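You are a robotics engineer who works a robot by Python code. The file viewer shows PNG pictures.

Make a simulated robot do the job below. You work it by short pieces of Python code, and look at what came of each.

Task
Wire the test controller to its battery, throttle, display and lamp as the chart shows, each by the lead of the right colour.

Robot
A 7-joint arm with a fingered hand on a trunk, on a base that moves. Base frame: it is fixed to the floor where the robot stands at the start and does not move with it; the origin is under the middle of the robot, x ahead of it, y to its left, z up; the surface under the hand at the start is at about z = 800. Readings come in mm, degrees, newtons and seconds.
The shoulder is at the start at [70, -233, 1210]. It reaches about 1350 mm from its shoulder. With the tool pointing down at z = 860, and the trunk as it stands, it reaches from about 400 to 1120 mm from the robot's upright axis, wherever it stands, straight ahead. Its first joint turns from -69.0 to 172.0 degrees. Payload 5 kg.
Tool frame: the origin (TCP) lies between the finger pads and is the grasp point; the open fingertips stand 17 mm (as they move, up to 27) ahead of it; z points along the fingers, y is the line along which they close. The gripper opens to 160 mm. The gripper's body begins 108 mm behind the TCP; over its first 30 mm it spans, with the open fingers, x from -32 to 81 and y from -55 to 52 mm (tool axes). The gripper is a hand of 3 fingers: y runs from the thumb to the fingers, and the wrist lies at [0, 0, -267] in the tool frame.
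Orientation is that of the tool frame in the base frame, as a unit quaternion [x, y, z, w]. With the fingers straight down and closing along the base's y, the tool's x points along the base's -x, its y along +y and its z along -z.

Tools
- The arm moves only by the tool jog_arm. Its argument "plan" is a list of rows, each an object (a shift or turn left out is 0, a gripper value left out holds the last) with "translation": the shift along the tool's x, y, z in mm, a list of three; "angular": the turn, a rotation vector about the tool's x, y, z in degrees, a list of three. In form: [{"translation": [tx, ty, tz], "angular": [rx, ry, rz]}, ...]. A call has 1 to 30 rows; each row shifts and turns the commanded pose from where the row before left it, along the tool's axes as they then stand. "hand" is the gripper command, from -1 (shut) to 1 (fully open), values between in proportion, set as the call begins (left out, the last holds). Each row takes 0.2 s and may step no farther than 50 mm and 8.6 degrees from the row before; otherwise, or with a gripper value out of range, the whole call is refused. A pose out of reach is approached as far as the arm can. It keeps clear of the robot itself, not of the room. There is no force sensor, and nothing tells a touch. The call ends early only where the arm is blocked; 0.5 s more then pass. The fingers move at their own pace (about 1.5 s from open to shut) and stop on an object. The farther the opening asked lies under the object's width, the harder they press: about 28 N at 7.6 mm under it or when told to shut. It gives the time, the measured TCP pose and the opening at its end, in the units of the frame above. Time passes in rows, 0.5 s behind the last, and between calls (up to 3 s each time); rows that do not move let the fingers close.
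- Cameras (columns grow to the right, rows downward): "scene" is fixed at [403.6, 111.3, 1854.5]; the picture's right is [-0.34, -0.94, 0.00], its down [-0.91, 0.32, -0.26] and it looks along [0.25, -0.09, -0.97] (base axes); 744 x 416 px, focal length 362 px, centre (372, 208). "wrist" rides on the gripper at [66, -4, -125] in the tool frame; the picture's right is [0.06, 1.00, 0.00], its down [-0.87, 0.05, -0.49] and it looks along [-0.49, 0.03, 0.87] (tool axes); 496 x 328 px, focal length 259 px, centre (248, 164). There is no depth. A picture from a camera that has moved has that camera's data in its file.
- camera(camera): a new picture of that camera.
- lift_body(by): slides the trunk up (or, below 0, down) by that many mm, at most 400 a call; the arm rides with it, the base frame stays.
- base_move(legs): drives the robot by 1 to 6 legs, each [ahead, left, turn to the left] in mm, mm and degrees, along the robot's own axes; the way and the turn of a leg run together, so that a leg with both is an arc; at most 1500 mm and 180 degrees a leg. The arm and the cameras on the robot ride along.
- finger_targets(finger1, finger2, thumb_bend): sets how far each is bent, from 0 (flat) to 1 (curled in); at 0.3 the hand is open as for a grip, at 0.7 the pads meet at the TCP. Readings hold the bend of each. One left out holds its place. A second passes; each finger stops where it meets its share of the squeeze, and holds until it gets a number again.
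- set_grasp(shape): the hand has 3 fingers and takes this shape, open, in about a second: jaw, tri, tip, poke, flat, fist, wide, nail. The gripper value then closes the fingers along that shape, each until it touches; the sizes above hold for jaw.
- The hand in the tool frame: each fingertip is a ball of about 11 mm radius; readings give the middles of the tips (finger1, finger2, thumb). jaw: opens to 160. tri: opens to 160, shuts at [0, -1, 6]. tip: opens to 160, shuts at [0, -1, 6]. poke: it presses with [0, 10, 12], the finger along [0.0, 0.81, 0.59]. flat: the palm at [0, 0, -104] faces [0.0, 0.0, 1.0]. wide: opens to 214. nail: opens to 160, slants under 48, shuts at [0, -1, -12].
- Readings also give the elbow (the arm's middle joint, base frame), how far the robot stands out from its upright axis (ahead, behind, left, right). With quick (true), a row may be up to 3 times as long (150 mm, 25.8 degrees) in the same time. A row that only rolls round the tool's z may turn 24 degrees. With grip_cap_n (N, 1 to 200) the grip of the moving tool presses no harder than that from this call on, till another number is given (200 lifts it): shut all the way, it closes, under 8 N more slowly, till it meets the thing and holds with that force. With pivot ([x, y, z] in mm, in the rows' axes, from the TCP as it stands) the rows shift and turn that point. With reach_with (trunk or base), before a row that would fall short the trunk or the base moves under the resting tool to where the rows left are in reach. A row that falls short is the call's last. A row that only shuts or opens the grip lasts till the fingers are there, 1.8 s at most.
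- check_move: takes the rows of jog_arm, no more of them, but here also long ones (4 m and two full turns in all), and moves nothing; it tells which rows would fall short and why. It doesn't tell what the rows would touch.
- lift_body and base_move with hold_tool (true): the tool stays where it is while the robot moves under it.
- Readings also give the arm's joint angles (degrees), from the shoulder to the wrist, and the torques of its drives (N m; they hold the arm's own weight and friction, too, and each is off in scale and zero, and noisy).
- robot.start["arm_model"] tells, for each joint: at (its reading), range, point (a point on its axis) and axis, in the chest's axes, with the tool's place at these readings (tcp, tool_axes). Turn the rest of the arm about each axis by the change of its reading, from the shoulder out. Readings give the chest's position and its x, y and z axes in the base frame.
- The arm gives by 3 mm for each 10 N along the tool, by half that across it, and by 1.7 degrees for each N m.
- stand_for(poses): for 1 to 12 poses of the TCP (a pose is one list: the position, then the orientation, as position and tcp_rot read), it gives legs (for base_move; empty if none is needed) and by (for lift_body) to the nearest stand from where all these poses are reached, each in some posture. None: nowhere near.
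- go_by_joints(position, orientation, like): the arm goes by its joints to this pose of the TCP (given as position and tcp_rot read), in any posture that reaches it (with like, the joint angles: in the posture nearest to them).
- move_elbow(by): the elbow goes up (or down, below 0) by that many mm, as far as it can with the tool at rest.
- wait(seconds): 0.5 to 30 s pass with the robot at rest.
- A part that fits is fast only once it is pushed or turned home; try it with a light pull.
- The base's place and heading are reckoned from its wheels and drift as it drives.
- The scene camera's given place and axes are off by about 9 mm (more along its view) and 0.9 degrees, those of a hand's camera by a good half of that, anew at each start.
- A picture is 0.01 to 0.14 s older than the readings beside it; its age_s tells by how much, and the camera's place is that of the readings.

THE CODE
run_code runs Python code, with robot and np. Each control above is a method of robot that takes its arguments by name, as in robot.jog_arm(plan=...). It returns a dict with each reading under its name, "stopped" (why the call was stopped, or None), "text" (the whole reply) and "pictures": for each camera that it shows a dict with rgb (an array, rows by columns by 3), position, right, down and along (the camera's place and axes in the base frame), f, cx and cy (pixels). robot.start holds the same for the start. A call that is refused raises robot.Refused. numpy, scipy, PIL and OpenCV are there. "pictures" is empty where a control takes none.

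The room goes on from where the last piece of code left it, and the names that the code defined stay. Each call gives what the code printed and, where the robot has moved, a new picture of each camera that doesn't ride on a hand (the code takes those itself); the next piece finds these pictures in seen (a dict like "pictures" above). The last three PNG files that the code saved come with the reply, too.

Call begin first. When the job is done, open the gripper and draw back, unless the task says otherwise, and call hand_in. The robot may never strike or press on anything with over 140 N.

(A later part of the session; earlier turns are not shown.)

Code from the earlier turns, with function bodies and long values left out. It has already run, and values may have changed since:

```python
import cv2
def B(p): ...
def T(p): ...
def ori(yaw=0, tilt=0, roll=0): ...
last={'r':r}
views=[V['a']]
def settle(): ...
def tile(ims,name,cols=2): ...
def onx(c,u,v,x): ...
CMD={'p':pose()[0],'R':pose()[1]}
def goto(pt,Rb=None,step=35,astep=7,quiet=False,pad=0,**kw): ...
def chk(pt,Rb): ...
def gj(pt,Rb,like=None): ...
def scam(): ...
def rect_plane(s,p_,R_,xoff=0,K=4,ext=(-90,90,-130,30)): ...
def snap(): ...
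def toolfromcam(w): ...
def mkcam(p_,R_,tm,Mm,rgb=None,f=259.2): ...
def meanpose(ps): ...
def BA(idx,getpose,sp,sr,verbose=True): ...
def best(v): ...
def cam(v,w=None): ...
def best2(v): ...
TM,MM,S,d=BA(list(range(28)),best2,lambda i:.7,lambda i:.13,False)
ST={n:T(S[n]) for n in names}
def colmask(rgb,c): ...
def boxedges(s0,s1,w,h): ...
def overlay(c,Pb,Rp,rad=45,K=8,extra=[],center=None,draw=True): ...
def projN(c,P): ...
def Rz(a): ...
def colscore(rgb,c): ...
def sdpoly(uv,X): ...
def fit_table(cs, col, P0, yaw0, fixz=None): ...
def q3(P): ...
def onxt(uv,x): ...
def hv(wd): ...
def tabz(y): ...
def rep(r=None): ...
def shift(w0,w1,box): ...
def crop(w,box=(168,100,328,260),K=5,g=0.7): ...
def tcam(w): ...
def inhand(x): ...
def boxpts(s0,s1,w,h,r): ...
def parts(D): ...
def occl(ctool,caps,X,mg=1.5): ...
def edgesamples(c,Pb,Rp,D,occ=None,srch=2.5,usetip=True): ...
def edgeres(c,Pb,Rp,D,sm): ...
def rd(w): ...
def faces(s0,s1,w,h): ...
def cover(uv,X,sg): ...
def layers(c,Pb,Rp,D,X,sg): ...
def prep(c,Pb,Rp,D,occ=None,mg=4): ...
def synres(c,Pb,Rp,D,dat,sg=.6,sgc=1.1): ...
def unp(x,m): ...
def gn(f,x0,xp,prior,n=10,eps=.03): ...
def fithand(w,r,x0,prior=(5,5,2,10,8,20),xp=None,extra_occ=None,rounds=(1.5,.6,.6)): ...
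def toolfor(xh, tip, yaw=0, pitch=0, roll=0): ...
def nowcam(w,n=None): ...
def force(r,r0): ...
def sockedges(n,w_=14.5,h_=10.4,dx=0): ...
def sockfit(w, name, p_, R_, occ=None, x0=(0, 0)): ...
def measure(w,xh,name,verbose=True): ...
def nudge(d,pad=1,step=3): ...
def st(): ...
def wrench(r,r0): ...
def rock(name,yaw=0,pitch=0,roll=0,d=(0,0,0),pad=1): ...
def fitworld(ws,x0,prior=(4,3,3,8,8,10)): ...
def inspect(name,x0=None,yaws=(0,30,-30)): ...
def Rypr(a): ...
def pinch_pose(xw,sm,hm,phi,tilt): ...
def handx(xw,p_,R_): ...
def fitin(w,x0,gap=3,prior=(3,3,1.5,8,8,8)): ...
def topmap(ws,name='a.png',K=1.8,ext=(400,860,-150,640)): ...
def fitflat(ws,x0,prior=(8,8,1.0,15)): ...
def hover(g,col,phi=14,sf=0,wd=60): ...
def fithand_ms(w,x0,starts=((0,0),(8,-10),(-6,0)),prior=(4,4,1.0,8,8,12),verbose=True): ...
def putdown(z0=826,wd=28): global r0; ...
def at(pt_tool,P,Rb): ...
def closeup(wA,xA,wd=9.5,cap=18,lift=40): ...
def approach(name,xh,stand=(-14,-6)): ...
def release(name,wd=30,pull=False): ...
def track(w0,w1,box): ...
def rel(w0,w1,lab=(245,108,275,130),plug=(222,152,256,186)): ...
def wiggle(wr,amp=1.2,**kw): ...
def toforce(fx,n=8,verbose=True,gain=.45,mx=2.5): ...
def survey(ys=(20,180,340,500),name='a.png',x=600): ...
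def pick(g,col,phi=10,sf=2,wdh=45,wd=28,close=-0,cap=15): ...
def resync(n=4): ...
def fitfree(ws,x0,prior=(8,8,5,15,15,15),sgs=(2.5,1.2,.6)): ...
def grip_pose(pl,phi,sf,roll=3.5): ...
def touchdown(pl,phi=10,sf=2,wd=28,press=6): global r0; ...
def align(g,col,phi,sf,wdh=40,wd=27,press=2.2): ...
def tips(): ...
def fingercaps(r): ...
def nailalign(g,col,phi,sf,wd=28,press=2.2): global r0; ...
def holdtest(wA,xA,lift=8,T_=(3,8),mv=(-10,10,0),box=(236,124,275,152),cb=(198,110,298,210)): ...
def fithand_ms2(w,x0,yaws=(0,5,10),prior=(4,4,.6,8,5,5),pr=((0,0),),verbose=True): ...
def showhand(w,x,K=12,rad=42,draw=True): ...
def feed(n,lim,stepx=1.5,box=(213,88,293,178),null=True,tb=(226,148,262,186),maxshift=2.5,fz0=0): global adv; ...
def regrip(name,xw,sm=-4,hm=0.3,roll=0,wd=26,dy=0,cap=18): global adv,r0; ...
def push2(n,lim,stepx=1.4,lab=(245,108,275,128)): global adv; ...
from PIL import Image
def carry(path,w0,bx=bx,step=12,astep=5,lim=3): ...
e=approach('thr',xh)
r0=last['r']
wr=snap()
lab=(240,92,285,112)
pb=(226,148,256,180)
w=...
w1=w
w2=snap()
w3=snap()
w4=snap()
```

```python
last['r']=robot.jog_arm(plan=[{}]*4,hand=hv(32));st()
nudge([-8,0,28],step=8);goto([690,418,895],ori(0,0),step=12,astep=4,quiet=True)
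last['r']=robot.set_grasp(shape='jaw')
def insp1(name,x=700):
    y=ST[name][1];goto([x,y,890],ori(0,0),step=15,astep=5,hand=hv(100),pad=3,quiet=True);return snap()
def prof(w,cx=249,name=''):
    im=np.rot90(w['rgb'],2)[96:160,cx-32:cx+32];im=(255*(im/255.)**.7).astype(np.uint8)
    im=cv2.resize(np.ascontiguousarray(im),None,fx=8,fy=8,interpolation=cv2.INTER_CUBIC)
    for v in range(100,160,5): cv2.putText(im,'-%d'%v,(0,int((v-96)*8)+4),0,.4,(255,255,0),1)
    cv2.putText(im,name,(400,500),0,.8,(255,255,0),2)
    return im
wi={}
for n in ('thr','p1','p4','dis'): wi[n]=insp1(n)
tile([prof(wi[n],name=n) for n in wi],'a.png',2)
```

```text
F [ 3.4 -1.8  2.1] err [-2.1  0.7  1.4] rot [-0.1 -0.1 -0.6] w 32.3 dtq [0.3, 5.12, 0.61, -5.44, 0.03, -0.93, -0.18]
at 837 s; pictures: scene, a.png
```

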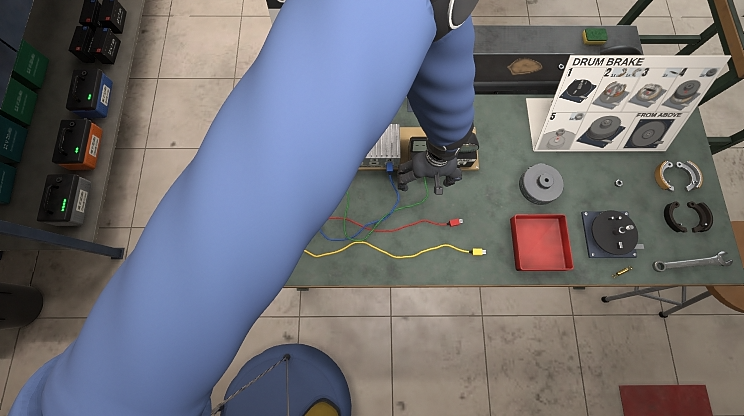

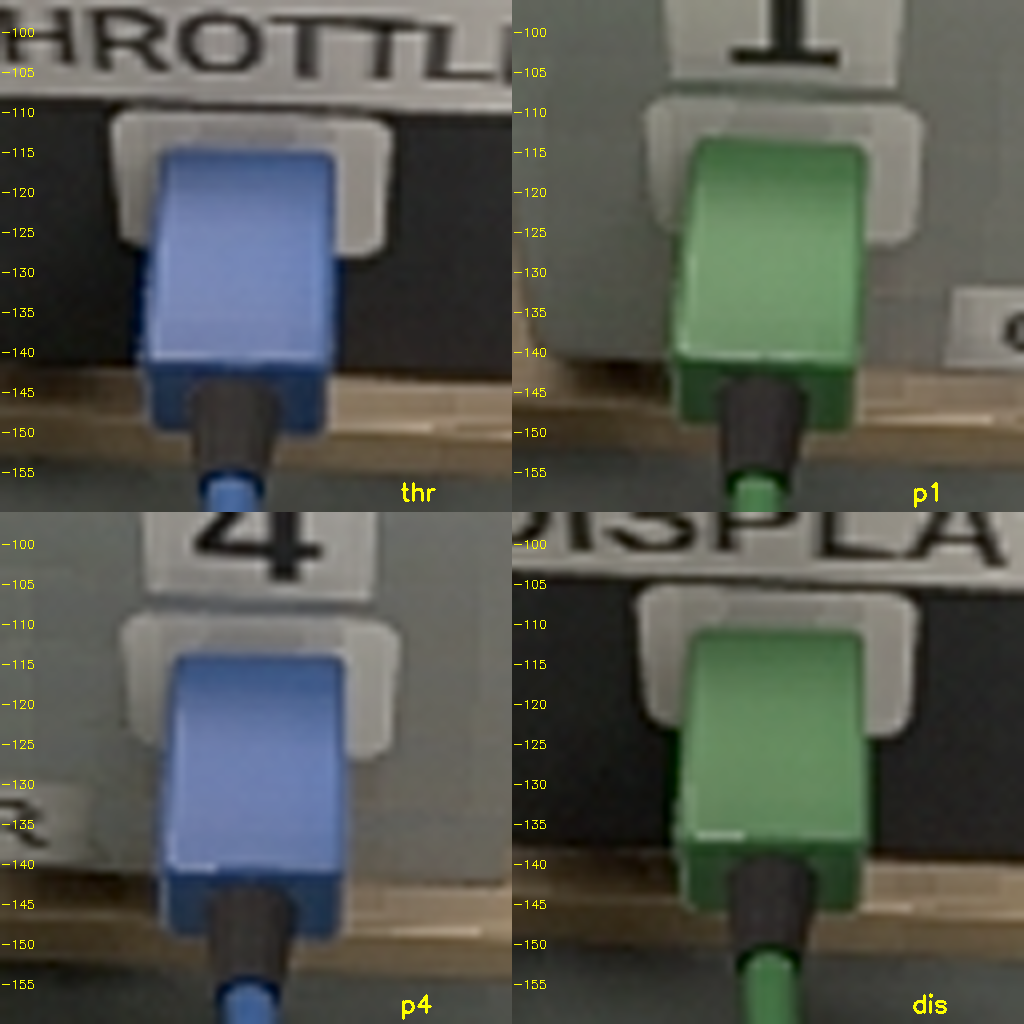

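```python
goto([670,150,900],ori(0,0),hand=hv(60),quiet=True)
goto([660,200,900],ori(90,0),astep=8,quiet=True)
goto([660,250,900],ori(178,0),astep=8)
for t in (10,-10):
    R_=ori(178,t);print(t,T(R_@TM),T(R_@[0,0,1]))
```

```text
T [658.6 247.9 898.9] yaw,roll,tilt [177.8   0.3   0.4] w 59.6 q [-29.4, 119.7, -68.7, 114.9, 10.3, 1.1, -111.9] stop None
10 [ 89.    4.8 115.6] [-0.2  0.  -1. ]
-10 [ 44.1   6.4 138.9] [ 0.2 -0.  -1. ]
at 844 s; pictures: scene
```

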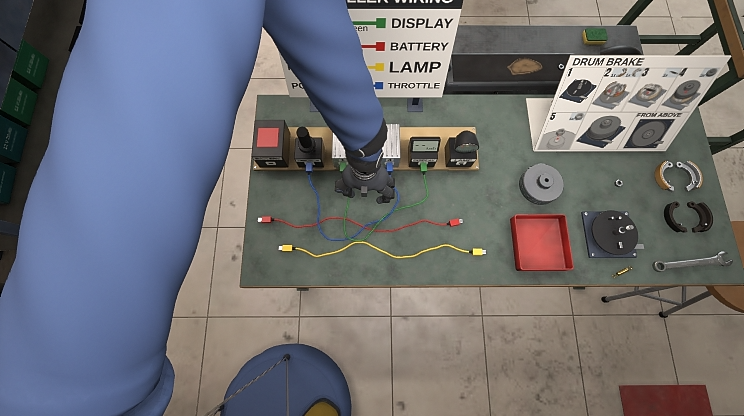

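```python
def topgap(names):
    ims=[];out={}
    for n in names:
        R_=ori(178,-10);y=ST[n][1]
        goto([705,y-6,892],R_,step=20,astep=5,quiet=True);goto([724,y-6,890],R_,step=10,pad=3,quiet=True);w=snap();out[n]=w
        c=nowcam(w)[0];uv=projN(c,B([768,y,855.]));u,v=int(uv[0]),int(uv[1])
        im=np.pad(w['rgb'],((40,40),(40,40),(0,0)))[v+40-22:v+40+22,u+40-24:u+40+24]
        im=cv2.resize((255*(im/255.)**.7).astype(np.uint8),None,fx=12,fy=12,interpolation=cv2.INTER_CUBIC);cv2.putText(im,n,(10,30),0,.9,(255,255,0),2);ims.append(im)
        print(n,T(c['position']),uv.round(0));goto([705,y-6,892],R_,step=20,quiet=True)
    tile(ims,'a.png',min(4,len(ims)) if len(ims)!=4 else 2);return out
tg=topgap(['dis','p4','p1','thr'])
Image.fromarray(tg['p1']['rgb']).resize((992,656),Image.LANCZOS).save('b.png')
```

```text
dis [ 767.5   77.2 1028.7] [244.  71.]
p4 [ 768.7  178.5 1028.3] [245.  73.]
p1 [ 768.4  316.3 1028.7] [244.  73.]
thr [ 768.2  417.5 1029.1] [244.  72.]
at 859 s; pictures: scene, a.png, b.png
```

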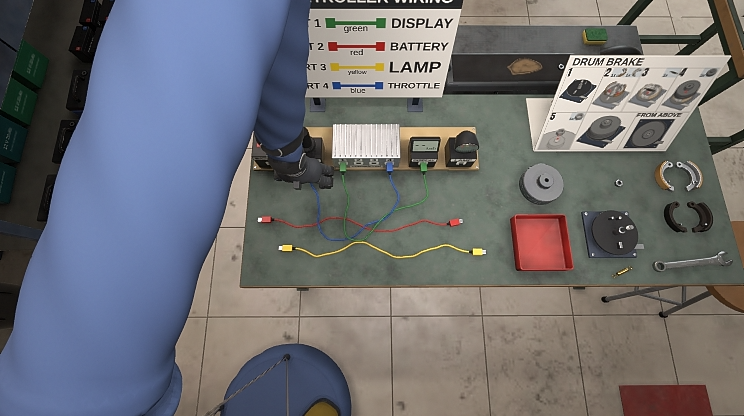

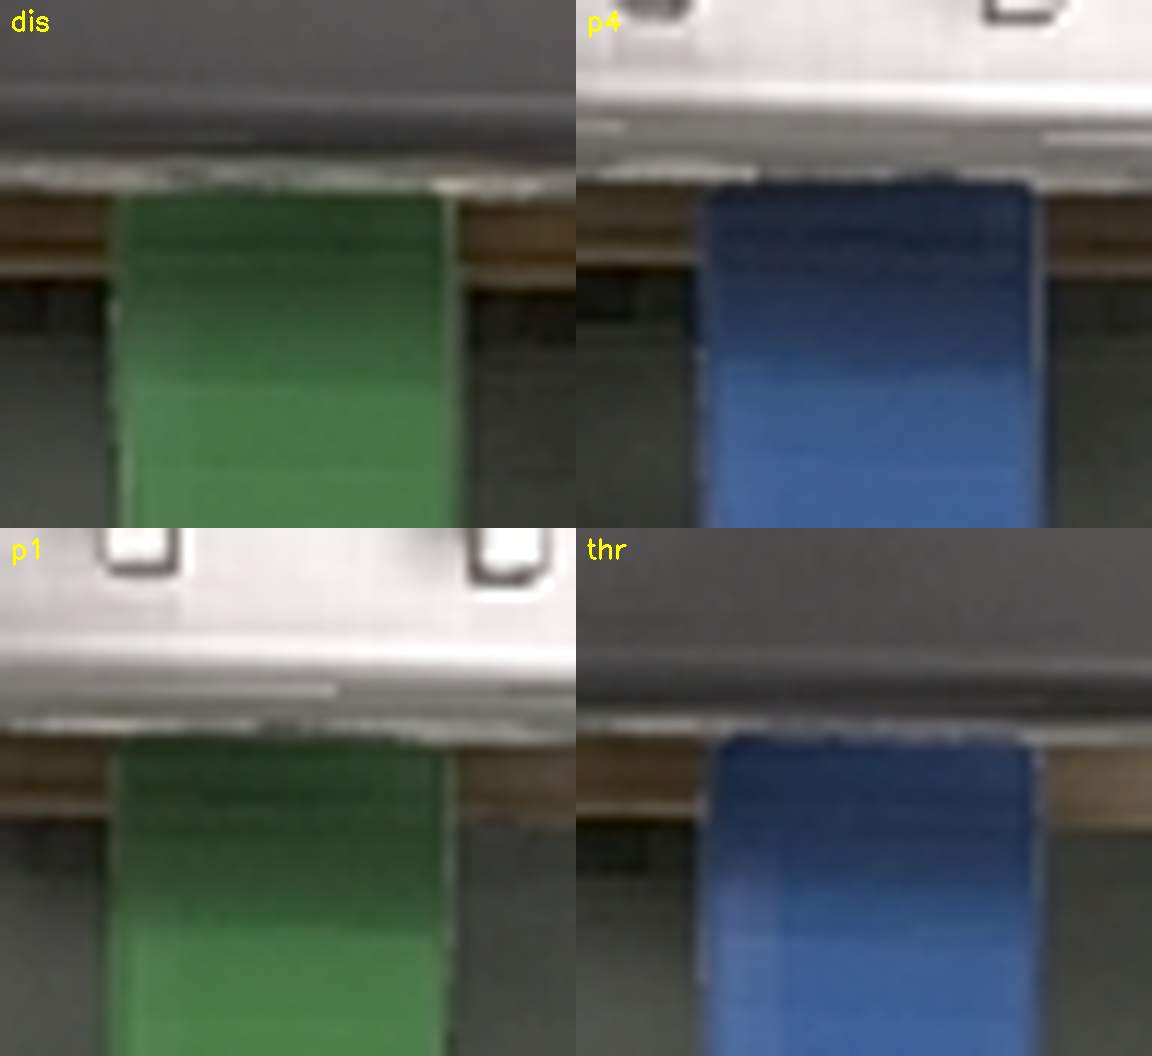

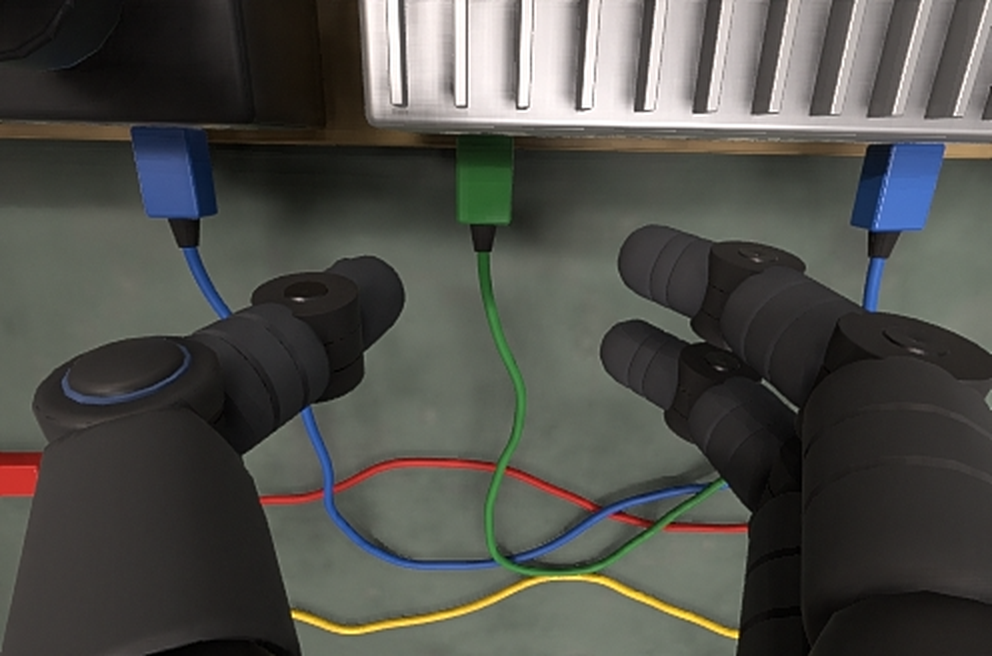

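```python
goto([650,480,905],ori(150,0),step=20,astep=6,quiet=True)
last['r']=robot.set_grasp(shape='nail');last['r']=robot.jog_arm(plan=[{}],hand=hv(42))
g=(608,541,90)
P,Rg=grip_pose(np.array([g[0],g[1],tabz(g[1])+6,g[2]]),20,-2,0)
goto([P[0],P[1],890],Rg,astep=7,pad=2);resync(2);w=snap()
print(fit_table([nowcam(w)[0]],'r',[g[0],g[1],805],g[2],fixz=805))
Image.fromarray(np.ascontiguousarray(np.rot90(w['rgb'],2))).resize((992,656),Image.LANCZOS).save('b.png')
```

```text
T [611.1 529.1 890.5] yaw,roll,tilt [109.9   0.2   0.2] w 41.0 q [-21.9, 107.7, -32.0, 126.5, -34.6, -13.9, -27.3] stop None
resync [ 0.5 -1.   0.6] [0.2 0.5 0.1]
[607.7 546.3 805.   87.3]
at 867 s; pictures: scene, b.png
```

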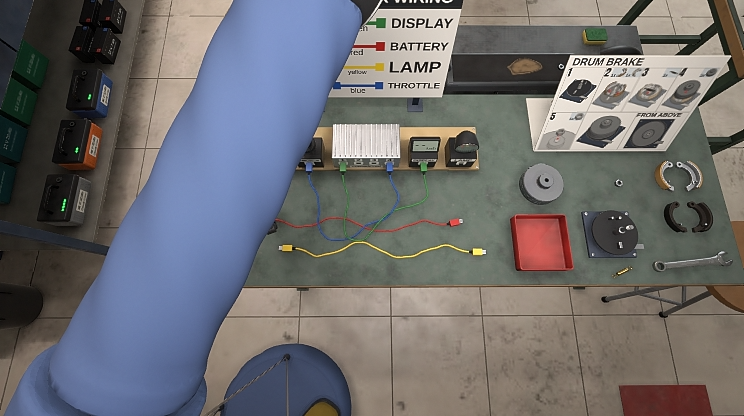

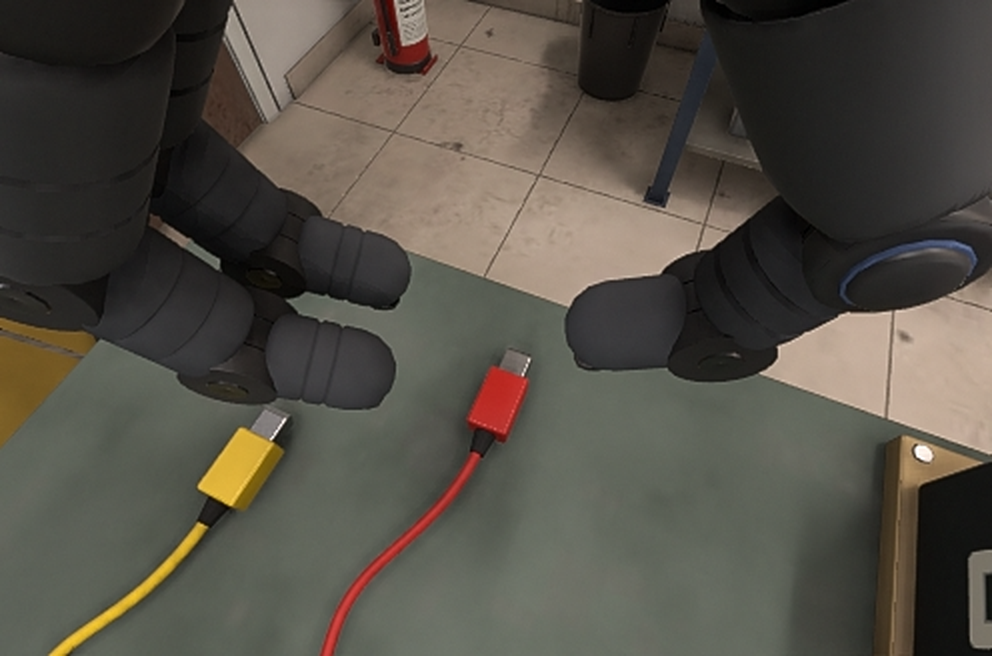

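```python
wA,xA=nailalign((607.7,546.3,87.3),'r',16,-1,press=3.2)
tile([crop(wA,(178,90,308,220),5)],'b.png',1)
```

```text
resync [ 0.1  0.4 -0.4] [ 0.1 -0.1 -0.1]
plug [607.5 544.3 805.   90.6]
contact z 797.4 expected 798.7 [ 0.4  0.2 -5. ] [[23.7, -11.4], [24.1, -12.1], [-25.6, -12.5]]
before [ 11.8  -1.6   7.7 -15.7   0.   -0. ]
at 878 s; pictures: scene, a.png, b.png
```

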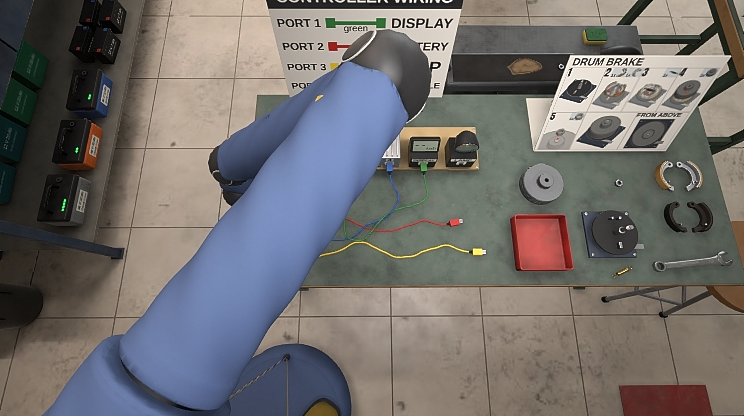

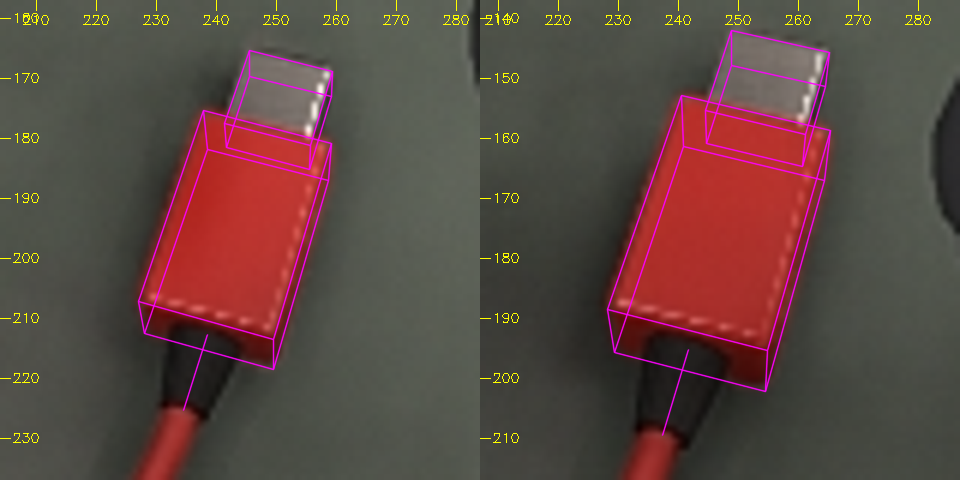

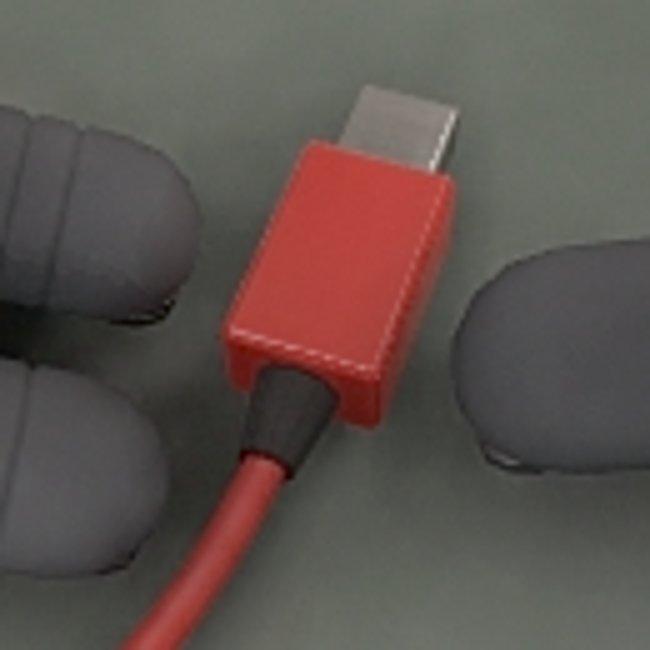

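```python
nudge([0,0,1.0])
last['r']=robot.jog_arm(plan=[{}]*8,hand=-1,grip_cap_n=7)
xh=holdtest(wA,xA,lift=10,T_=(2,),mv=(8,-6,0),box=(226,150,256,180),cb=(198,95,298,195))
xh=fithand_ms2(views[-1][0],[11,-1,7.5,-18,0,0]);print(xh)
```

```text
closed [[9.5, -10.9], [16.5, -11.5], [-20.2, -13.5]]
[([12.6, -1.4, 8.2, -0.9, 2.9, -7.2], 0.102), ([16.8, 0.3, 3.0, -8.0, 5.7, -10.4], 0.251)]
[[9.5, -10.9], [16.5, -11.5], [-19.0, -13.6]]
2 [0. 0.] [[9.5, -10.9], [16.5, -11.5], [-19.0, -13.6]]
away [0. 0.]
back [0. 0.] [[9.5, -10.9], [16.5, -11.5], [-19.0, -13.6]]
[([12.7, -1.4, 8.1, -0.9, 3.0, -7.2], 0.094)]
[([12.8, -1.3, 7.9, -1.0, 3.3, -7.2], 0.146), ([12.8, -1.3, 7.9, -1.0, 3.3, -7.2], 0.146), ([12.8, -1.3, 7.9, -1.0, 3.3, -7.2], 0.146), ([12.8, -1.3, 7.9, -1.0, 3.3, -7.2], 0.146)]
[12.8 -1.3  7.9 -1.   3.3 -7.2]
at 887 s; pictures: scene, b.png
```

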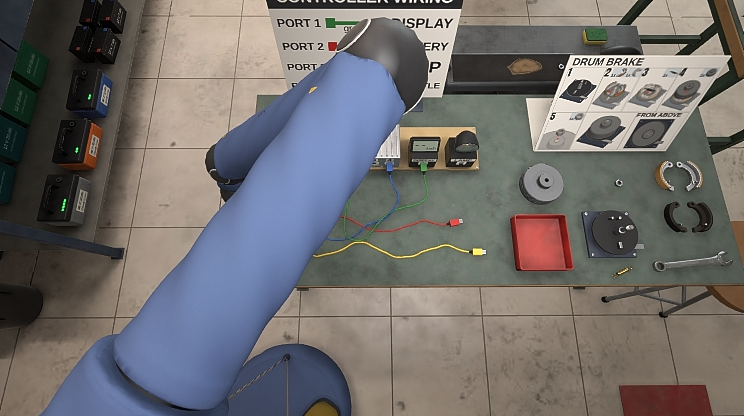

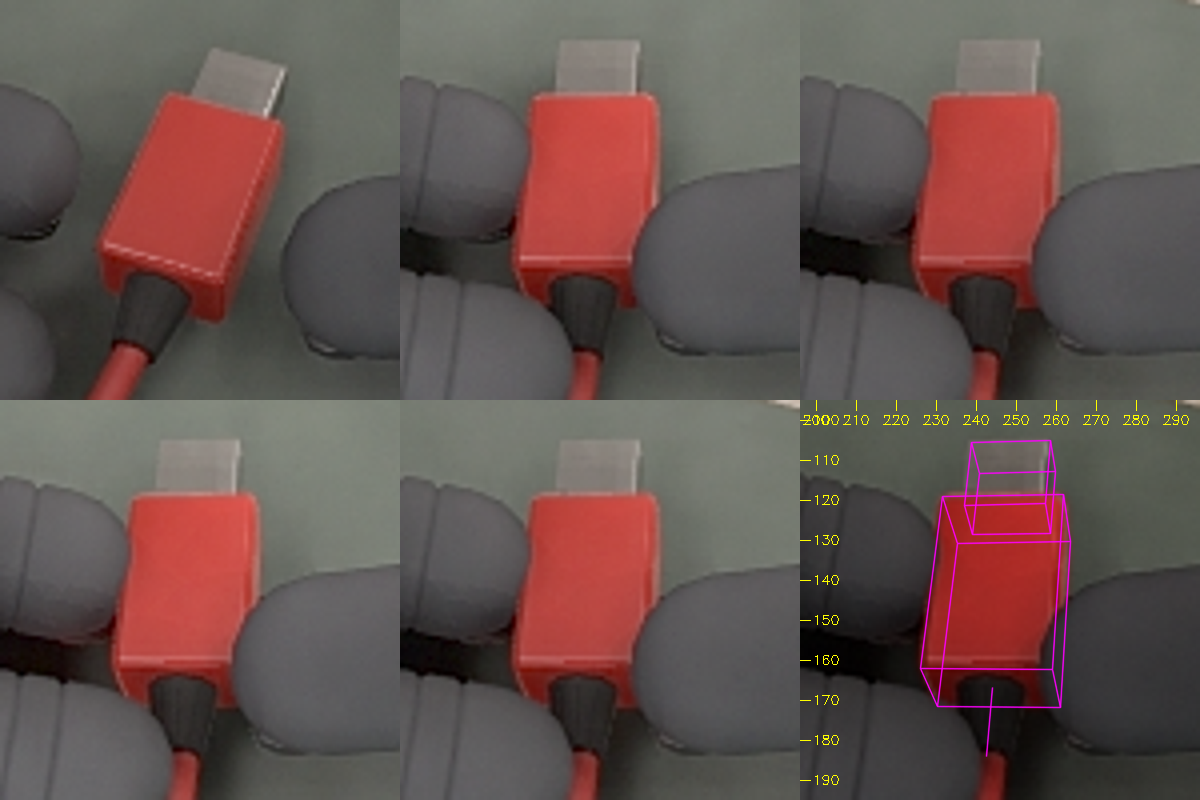

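```python
nudge([0,0,-9],step=3,pad=1);last['r']=robot.jog_arm(plan=[{}]*4,hand=hv(30));nudge([0,0,25],step=8,pad=2);w=snap()
pl=fit_table([nowcam(w)[0]],'r',[607,545,805],100,fixz=805);print(pl)
wA,xA=nailalign((pl[0],pl[1],pl[3]),'r',20,-0.5,press=3.2)
tile([crop(wA,(178,90,308,220),5)],'b.png',1)
```

```text
[607.7 545.7 805.   93.3]
resync [-0.2 -1.8 -0.2] [-0.3  0.1 -0.5]
plug [607.7 544.7 805.   98.1]
contact z 797.4 expected 798.7 [ 0.2  0.8 -4.2] [[24.8, -11.6], [24.5, -11.9], [-26.2, -13.0]]
before [  6.9   0.3   7.4 -20.5   0.   -0. ]
at 902 s; pictures: scene, a.png, b.png
```

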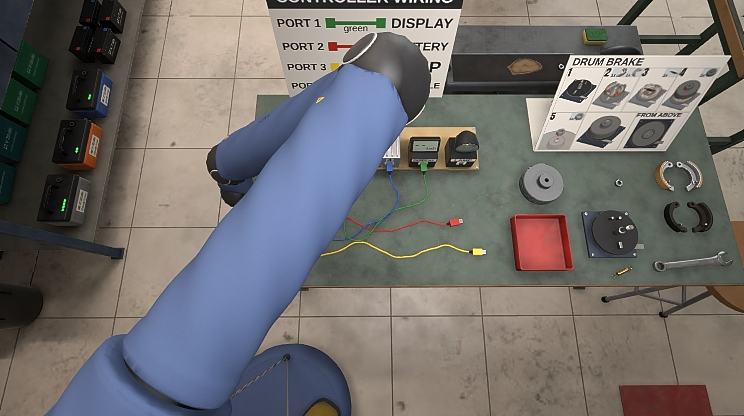

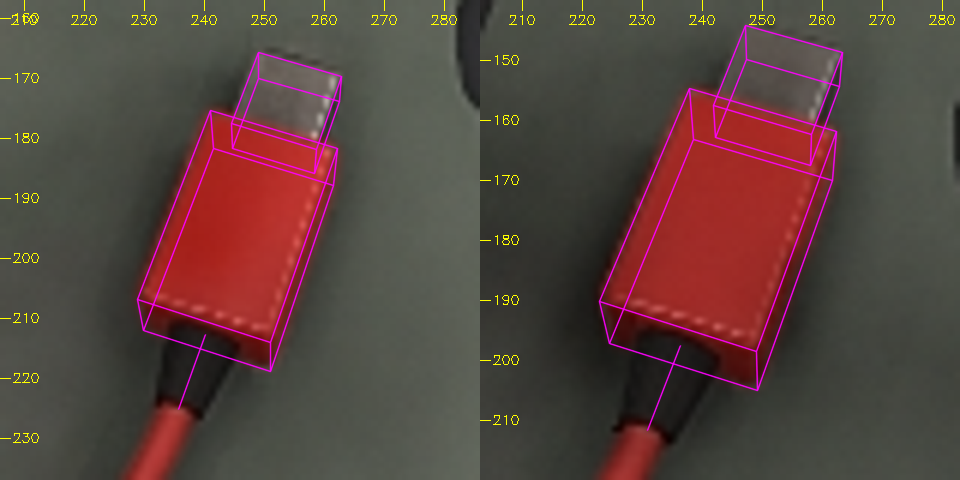

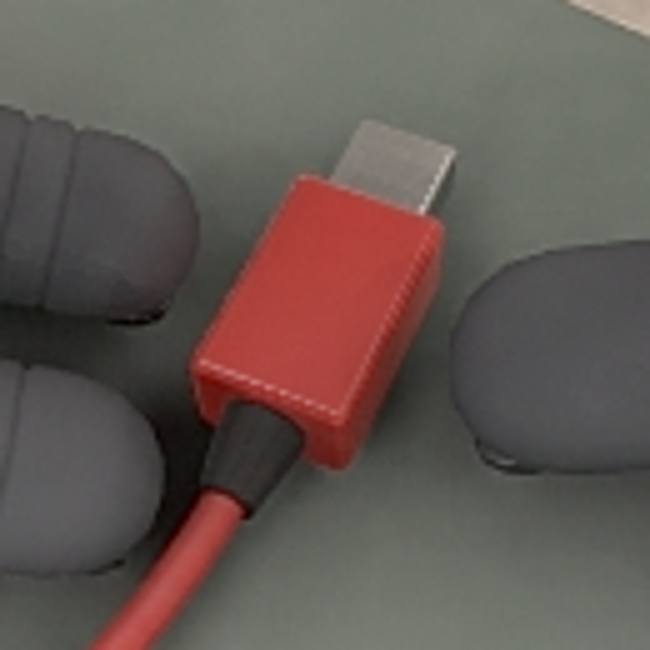

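```python
def fixfwd(xA,want=9.6,wanty=-0.3,press=3.2):
    global r0
    fw=T(CMD['R']@[-1,0,0]);lf=T(CMD['R']@[0,1,0])
    nudge([0,0,3.5]);nudge(fw*(xA[0]-want)+lf*(xA[1]-wanty),pad=2);r0=last['r']
    for i in range(8):
        nudge([0,0,-.7]);F=force(last['r'],r0)
        if F[2]<-press: break
    w=snap();x=fithand(w,rd(w),np.r_[want,wanty,xA[2:]],prior=(4,4,1,8,.05,.05))[0];print('z',T(CMD['p'])[2].round(1),F,'before',x);return w,x
wA,xA=fixfwd(xA)
if abs(xA[0]-9.6)<1.2:
    nudge([0,0,.7])
    last['r']=robot.jog_arm(plan=[{}]*8,hand=-1,grip_cap_n=7)
    xh=holdtest(wA,xA,lift=10,T_=(2,),mv=(8,-6,0),box=(226,150,256,180),cb=(198,95,298,195))
    xh=fithand_ms2(views[-1][0],[10,-1,7.5,-18,0,0]);print(xh)
```

```text
z 795.3 [ 1.   0.3 -4.7] before [  9.9  -0.5   7.6 -20.5   0.   -0. ]
closed [[11.8, -11.7], [15.8, -11.9], [-18.4, -14.9]]
[([11.0, -1.2, 8.0, -4.6, 2.5, -6.9], 0.133), ([15.7, 0.6, 2.0, -13.6, 6.3, -6.2], 0.337)]
[[11.8, -11.7], [15.8, -11.9], [-18.4, -14.9]]
2 [0. 0.] [[11.8, -11.7], [15.8, -11.9], [-18.4, -14.9]]
away [0. 0.]
back [0. 0.] [[11.8, -11.7], [15.8, -11.9], [-18.4, -14.9]]
[([11.2, -1.1, 7.8, -4.6, 2.7, -7.0], 0.125)]
[([11.2, -1.1, 7.8, -4.5, 2.7, -6.8], 0.213), ([11.2, -1.1, 7.8, -4.5, 2.7, -6.8], 0.213), ([11.2, -1.1, 7.8, -4.5, 2.7, -6.8], 0.213), ([11.2, -1.1, 7.8, -4.5, 2.7, -6.8], 0.213)]
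[11.2 -1.1  7.8 -4.5  2.7 -6.8]
at 916 s; pictures: scene, b.png
```

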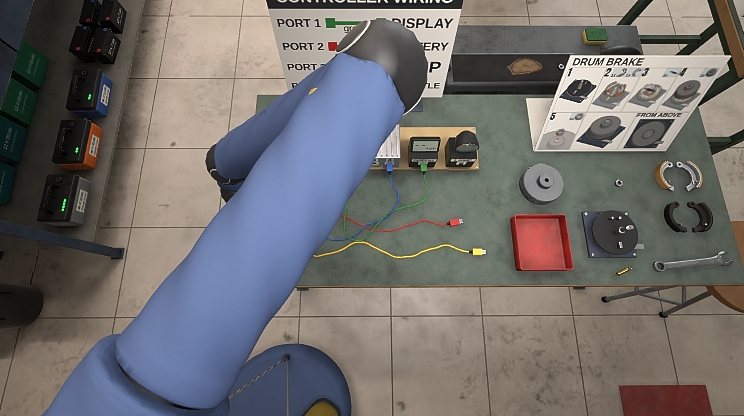

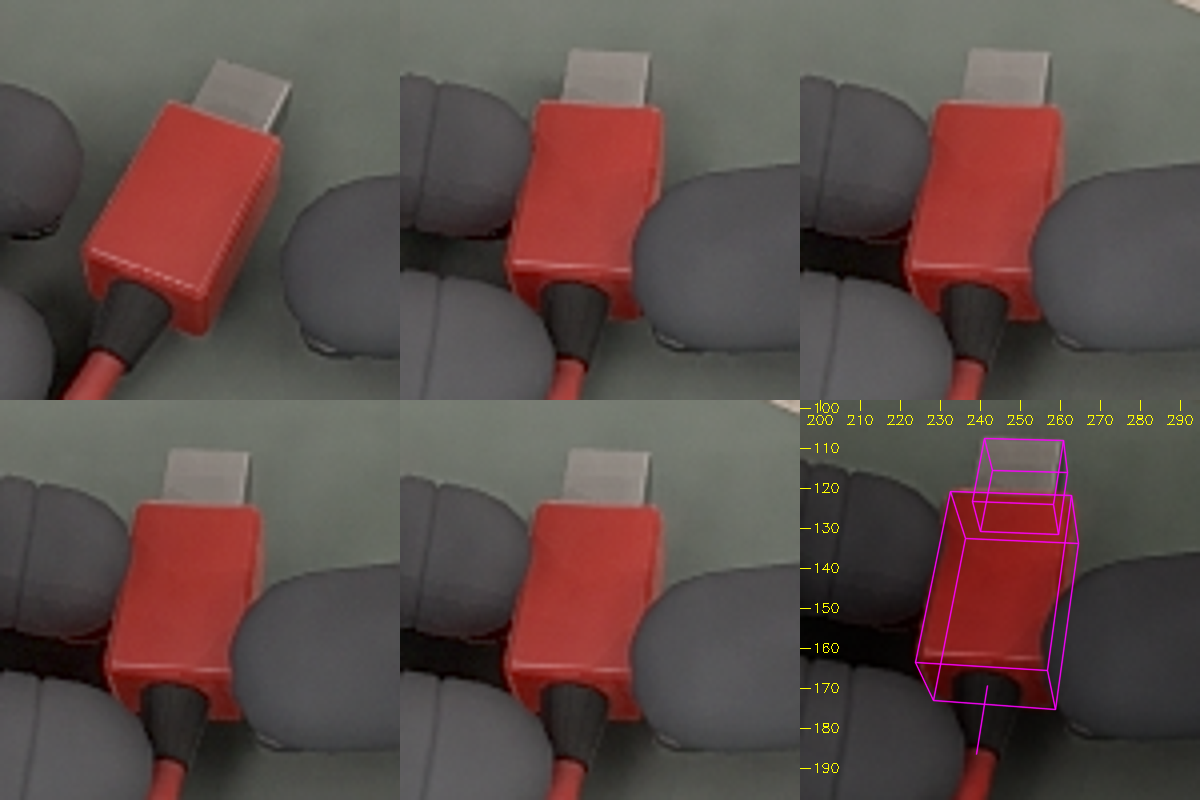

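```python
w0=views[-1][0];bx=(226,152,256,182)
carry([([610,525,845],105),([622,520,875],70),([640,520,880],35),([665,528,875],6)],w0,bx)
resync(2);w=snap();xh=fithand_ms2(w,[11,-1,7.8,-10,0,-3]);print(xh)
tile([crop(w,(198,95,298,195),5),overlay(tcam(w),*inhand(xh),rad=50,K=5)],'b.png')
```

```text
[610, 525, 845] 105 [-1.5 -0.6] [[11.8, -11.7], [15.8, -11.9], [-18.4, -14.9]]
[622, 520, 875] 70 [-1.1 -1.6] [[10.3, -12.5], [15.8, -11.9], [-18.4, -14.9]]
[640, 520, 880] 35 [-0.2 -1.8] [[10.3, -12.5], [15.8, -11.9], [-18.4, -14.9]]
[665, 528, 875] 6 [-0.4 -1.8] [[10.3, -12.5], [15.8, -11.9], [-18.4, -14.9]]
resync [ 0.2  0.7 -0.8] [0.1 0.  0.6]
[([12.8, -1.0, 6.3, -4.1, 4.0, -8.9], 0.346), ([12.8, -1.0, 6.3, -4.1, 4.0, -8.9], 0.346), ([12.8, -1.0, 6.3, -4.1, 4.0, -8.9], 0.346), ([12.8, -1.0, 6.3, -4.1, 4.0, -8.9], 0.346)]
[12.8 -1.   6.3 -4.1  4.  -8.9]
at 925 s; pictures: scene, a.png, b.png
```

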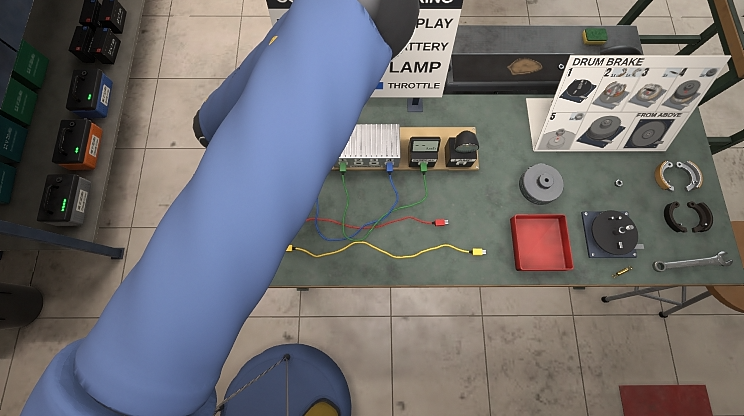

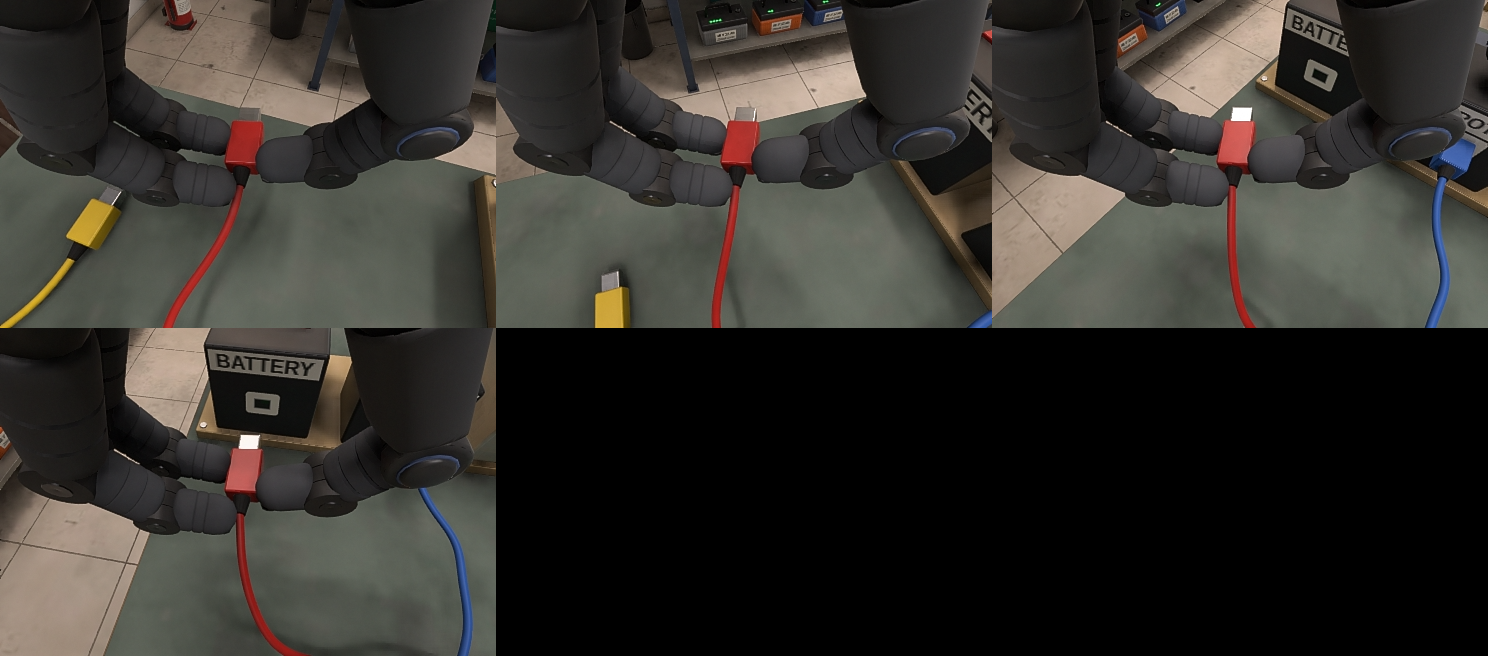

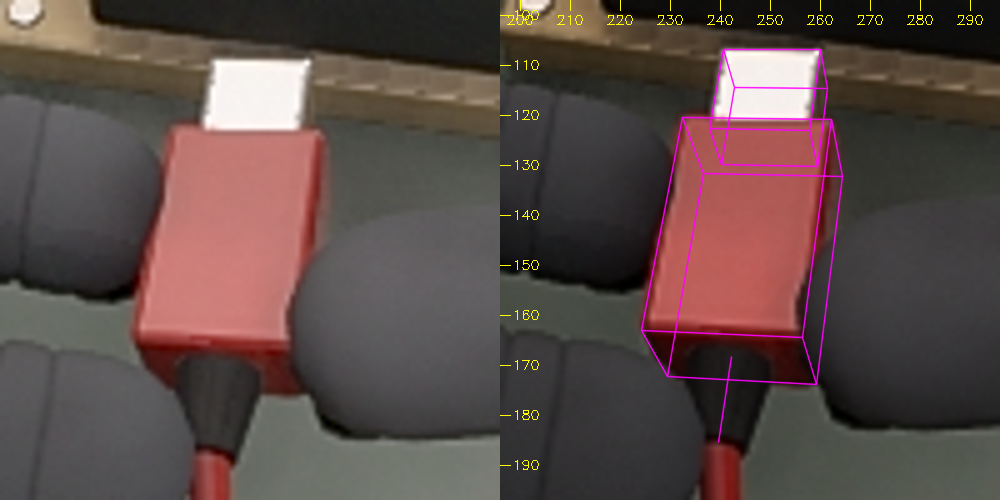

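```python
xh=np.array([11.8,-1.05,7.3,-4.2,3.0,-7.0])
e=approach('bat',xh)
```

```text
T [719.3 535.  843. ] yaw,roll,tilt [ 4.   7.3 -2.3] w 10.7 q [-14.2, 99.1, -36.1, 109.3, -33.4, -1.4, 65.2] stop None
tip - socket [-14.3, 0.7, 0.75] ypr [-0.1  0.1  0.1] fit [-0.2 -0.4 13.3  9.3] true-cmd [-0.3  0.8  0.7]
tip - socket [-5.81, -1.75, -0.21] ypr [-0.1  0.1  0.1] fit [ 0.9 -1.  13.7 10.6] true-cmd [-0.1 -1.   0.5]
[([13.7, -0.9, 5.3, -4.5, 5.9, -9.4], 0.512)]
at 931 s; pictures: scene, a.png
```

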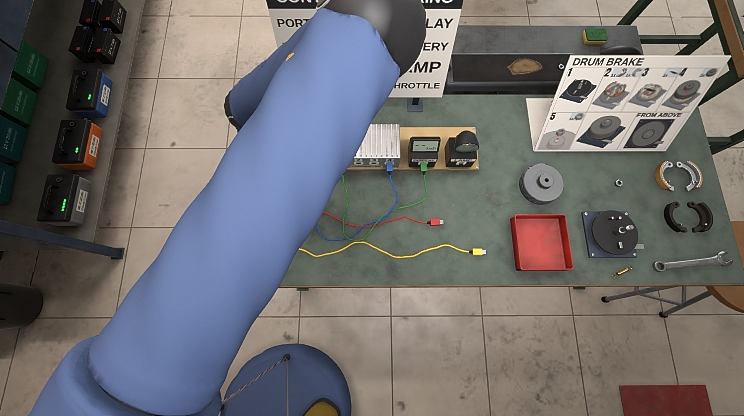

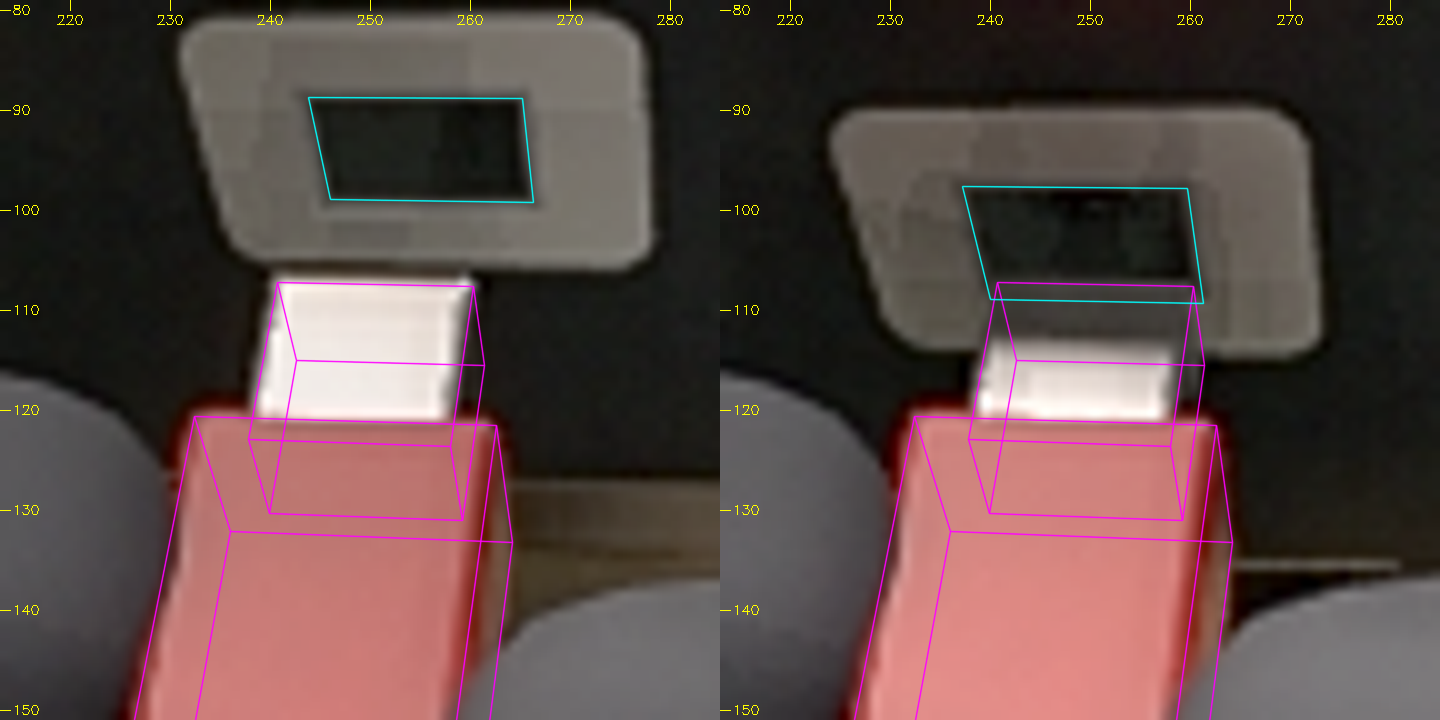

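```python
nudge([2.5,1.4,0.3],pad=2);w=snap();e,a,im=measure(w,xh,'bat');tile([im],'a.png',1)
```

```text
tip - socket [-3.46, 0.36, 0.29] ypr [-0.1  0.1  0.1] fit [ 0.2 -0.4 13.4 10. ] true-cmd [-0.3 -0.2  0.7]
at 932 s; pictures: scene, a.png
```

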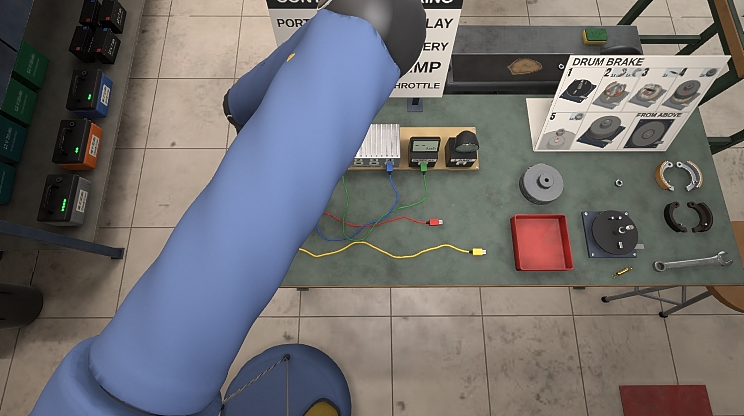

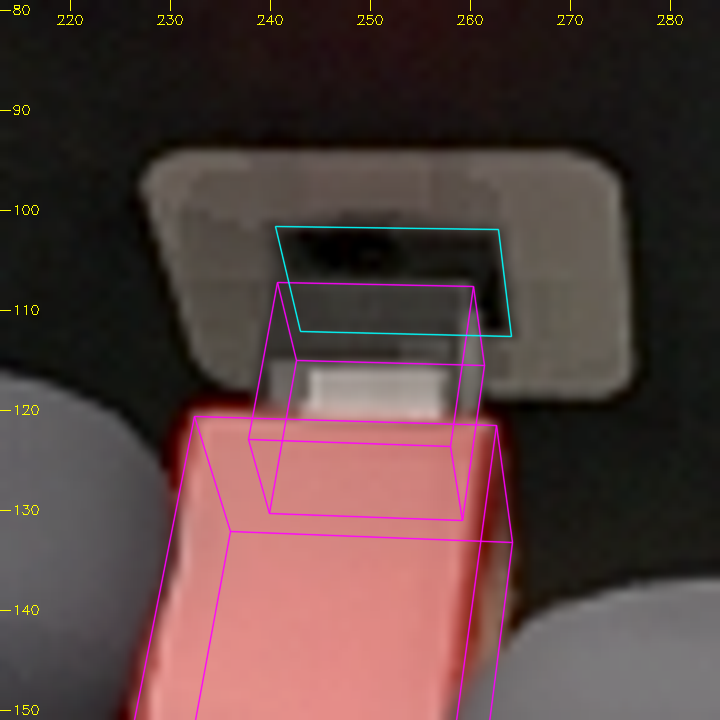

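```python
nudge([0.3,-.35,-0.1]);r0=last['r'];adv=-3.2;snap();feed(8,7,null=False,tb=(226,150,258,184))
```

```text
-1.7 F [ 0.1 -0.2  0.8] j7 -0.03 cmd [732.8 534.5 841.3] shift [0. 0.]
-0.2 F [-0.1 -0.2  1.8] j7 0.03 cmd [734.3 534.5 841.3] shift [0.  0.1]
1.3 F [1.4 0.  0.9] j7 0.0 cmd [735.8 534.5 841.3] shift [0.  0.4]
2.8 F [ 2.  -0.2  2.2] j7 -0.05 cmd [737.3 534.5 841.3] shift [0.  0.5]
4.3 F [ 3.6 -0.4  1.1] j7 -0.02 cmd [738.8 534.5 841.3] shift [-0.1  0.9]
5.8 F [ 2.6 -0.4  1.9] j7 -0.01 cmd [740.3 534.5 841.3] shift [0.  0.8]
7.3 F [ 4.4 -0.1  2.9] j7 -0.02 cmd [741.8 534.5 841.3] shift [0.1 1.1]
8.8 F [ 6.1 -0.3  3.5] j7 -0.05 cmd [743.3 534.5 841.3] shift [0.1 1.9]
at 937 s; pictures: scene, a.png
```

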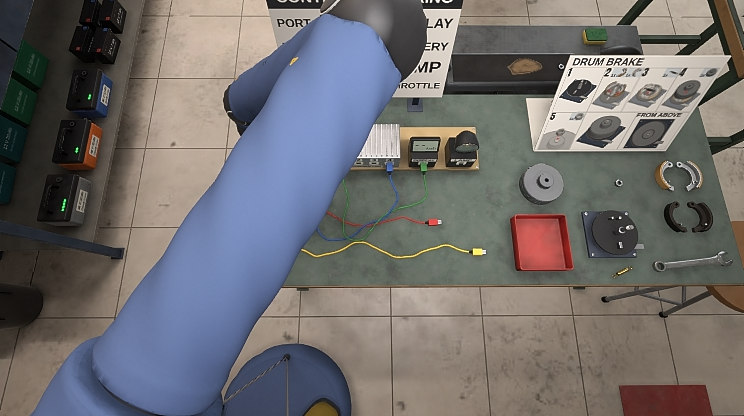

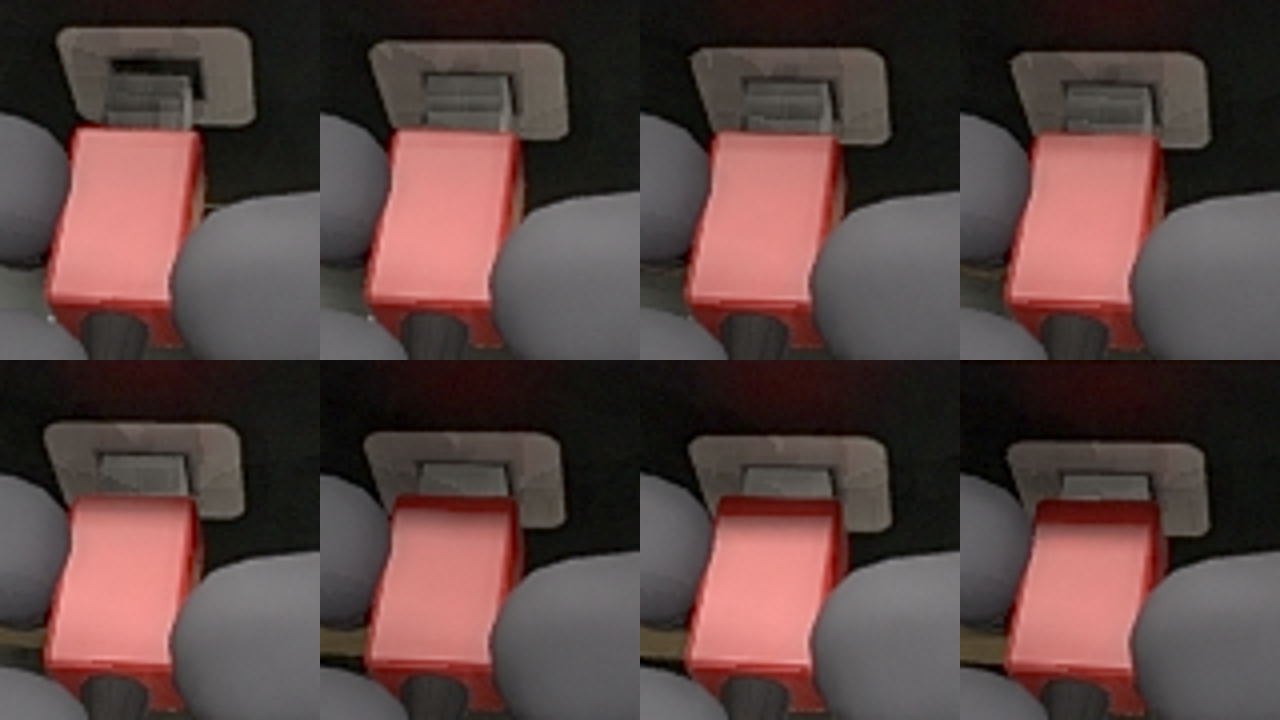

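```python
last['r']=robot.jog_arm(plan=[{}]*3,hand=-1,grip_cap_n=13);snap();st();feed(8,13,null=False,tb=(226,150,258,184),maxshift=3)
```

```text
F [ 6.2 -0.2  2.8] err [-2.1  1.6  1.4] rot [ 0.2 -0.2 -0.4] w 9.4 dtq [2.97, 5.15, 2.92, -5.98, 0.98, -1.44, -0.03]
10.3 F [ 8.3 -1.1  1.9] j7 0.02 cmd [744.8 534.5 841.3] shift [-0.2  0.2]
11.8 F [ 9.7 -1.5  1.8] j7 -0.05 cmd [746.3 534.5 841.3] shift [-0.4  0.4]
13.3 F [ 7.4 -1.7  3.4] j7 0.0 cmd [747.8 534.5 841.3] shift [-0.5  0.4]
14.8 F [ 7.8 -1.4  3.4] j7 0.02 cmd [749.3 534.5 841.3] shift [-0.4  0.4]
16.3 F [ 9.1 -1.2  2.5] j7 0.04 cmd [750.8 534.5 841.3] shift [-0.4  0.4]
17.8 F [12.9 -1.7  4.4] j7 0.04 cmd [752.3 534.5 841.3] shift [-0.5  0.9]
19.3 F [16.  -1.3  3.7] j7 -0.01 cmd [753.8 534.5 841.3] shift [-0.4  1.1]
at 941 s; pictures: scene, a.png
```

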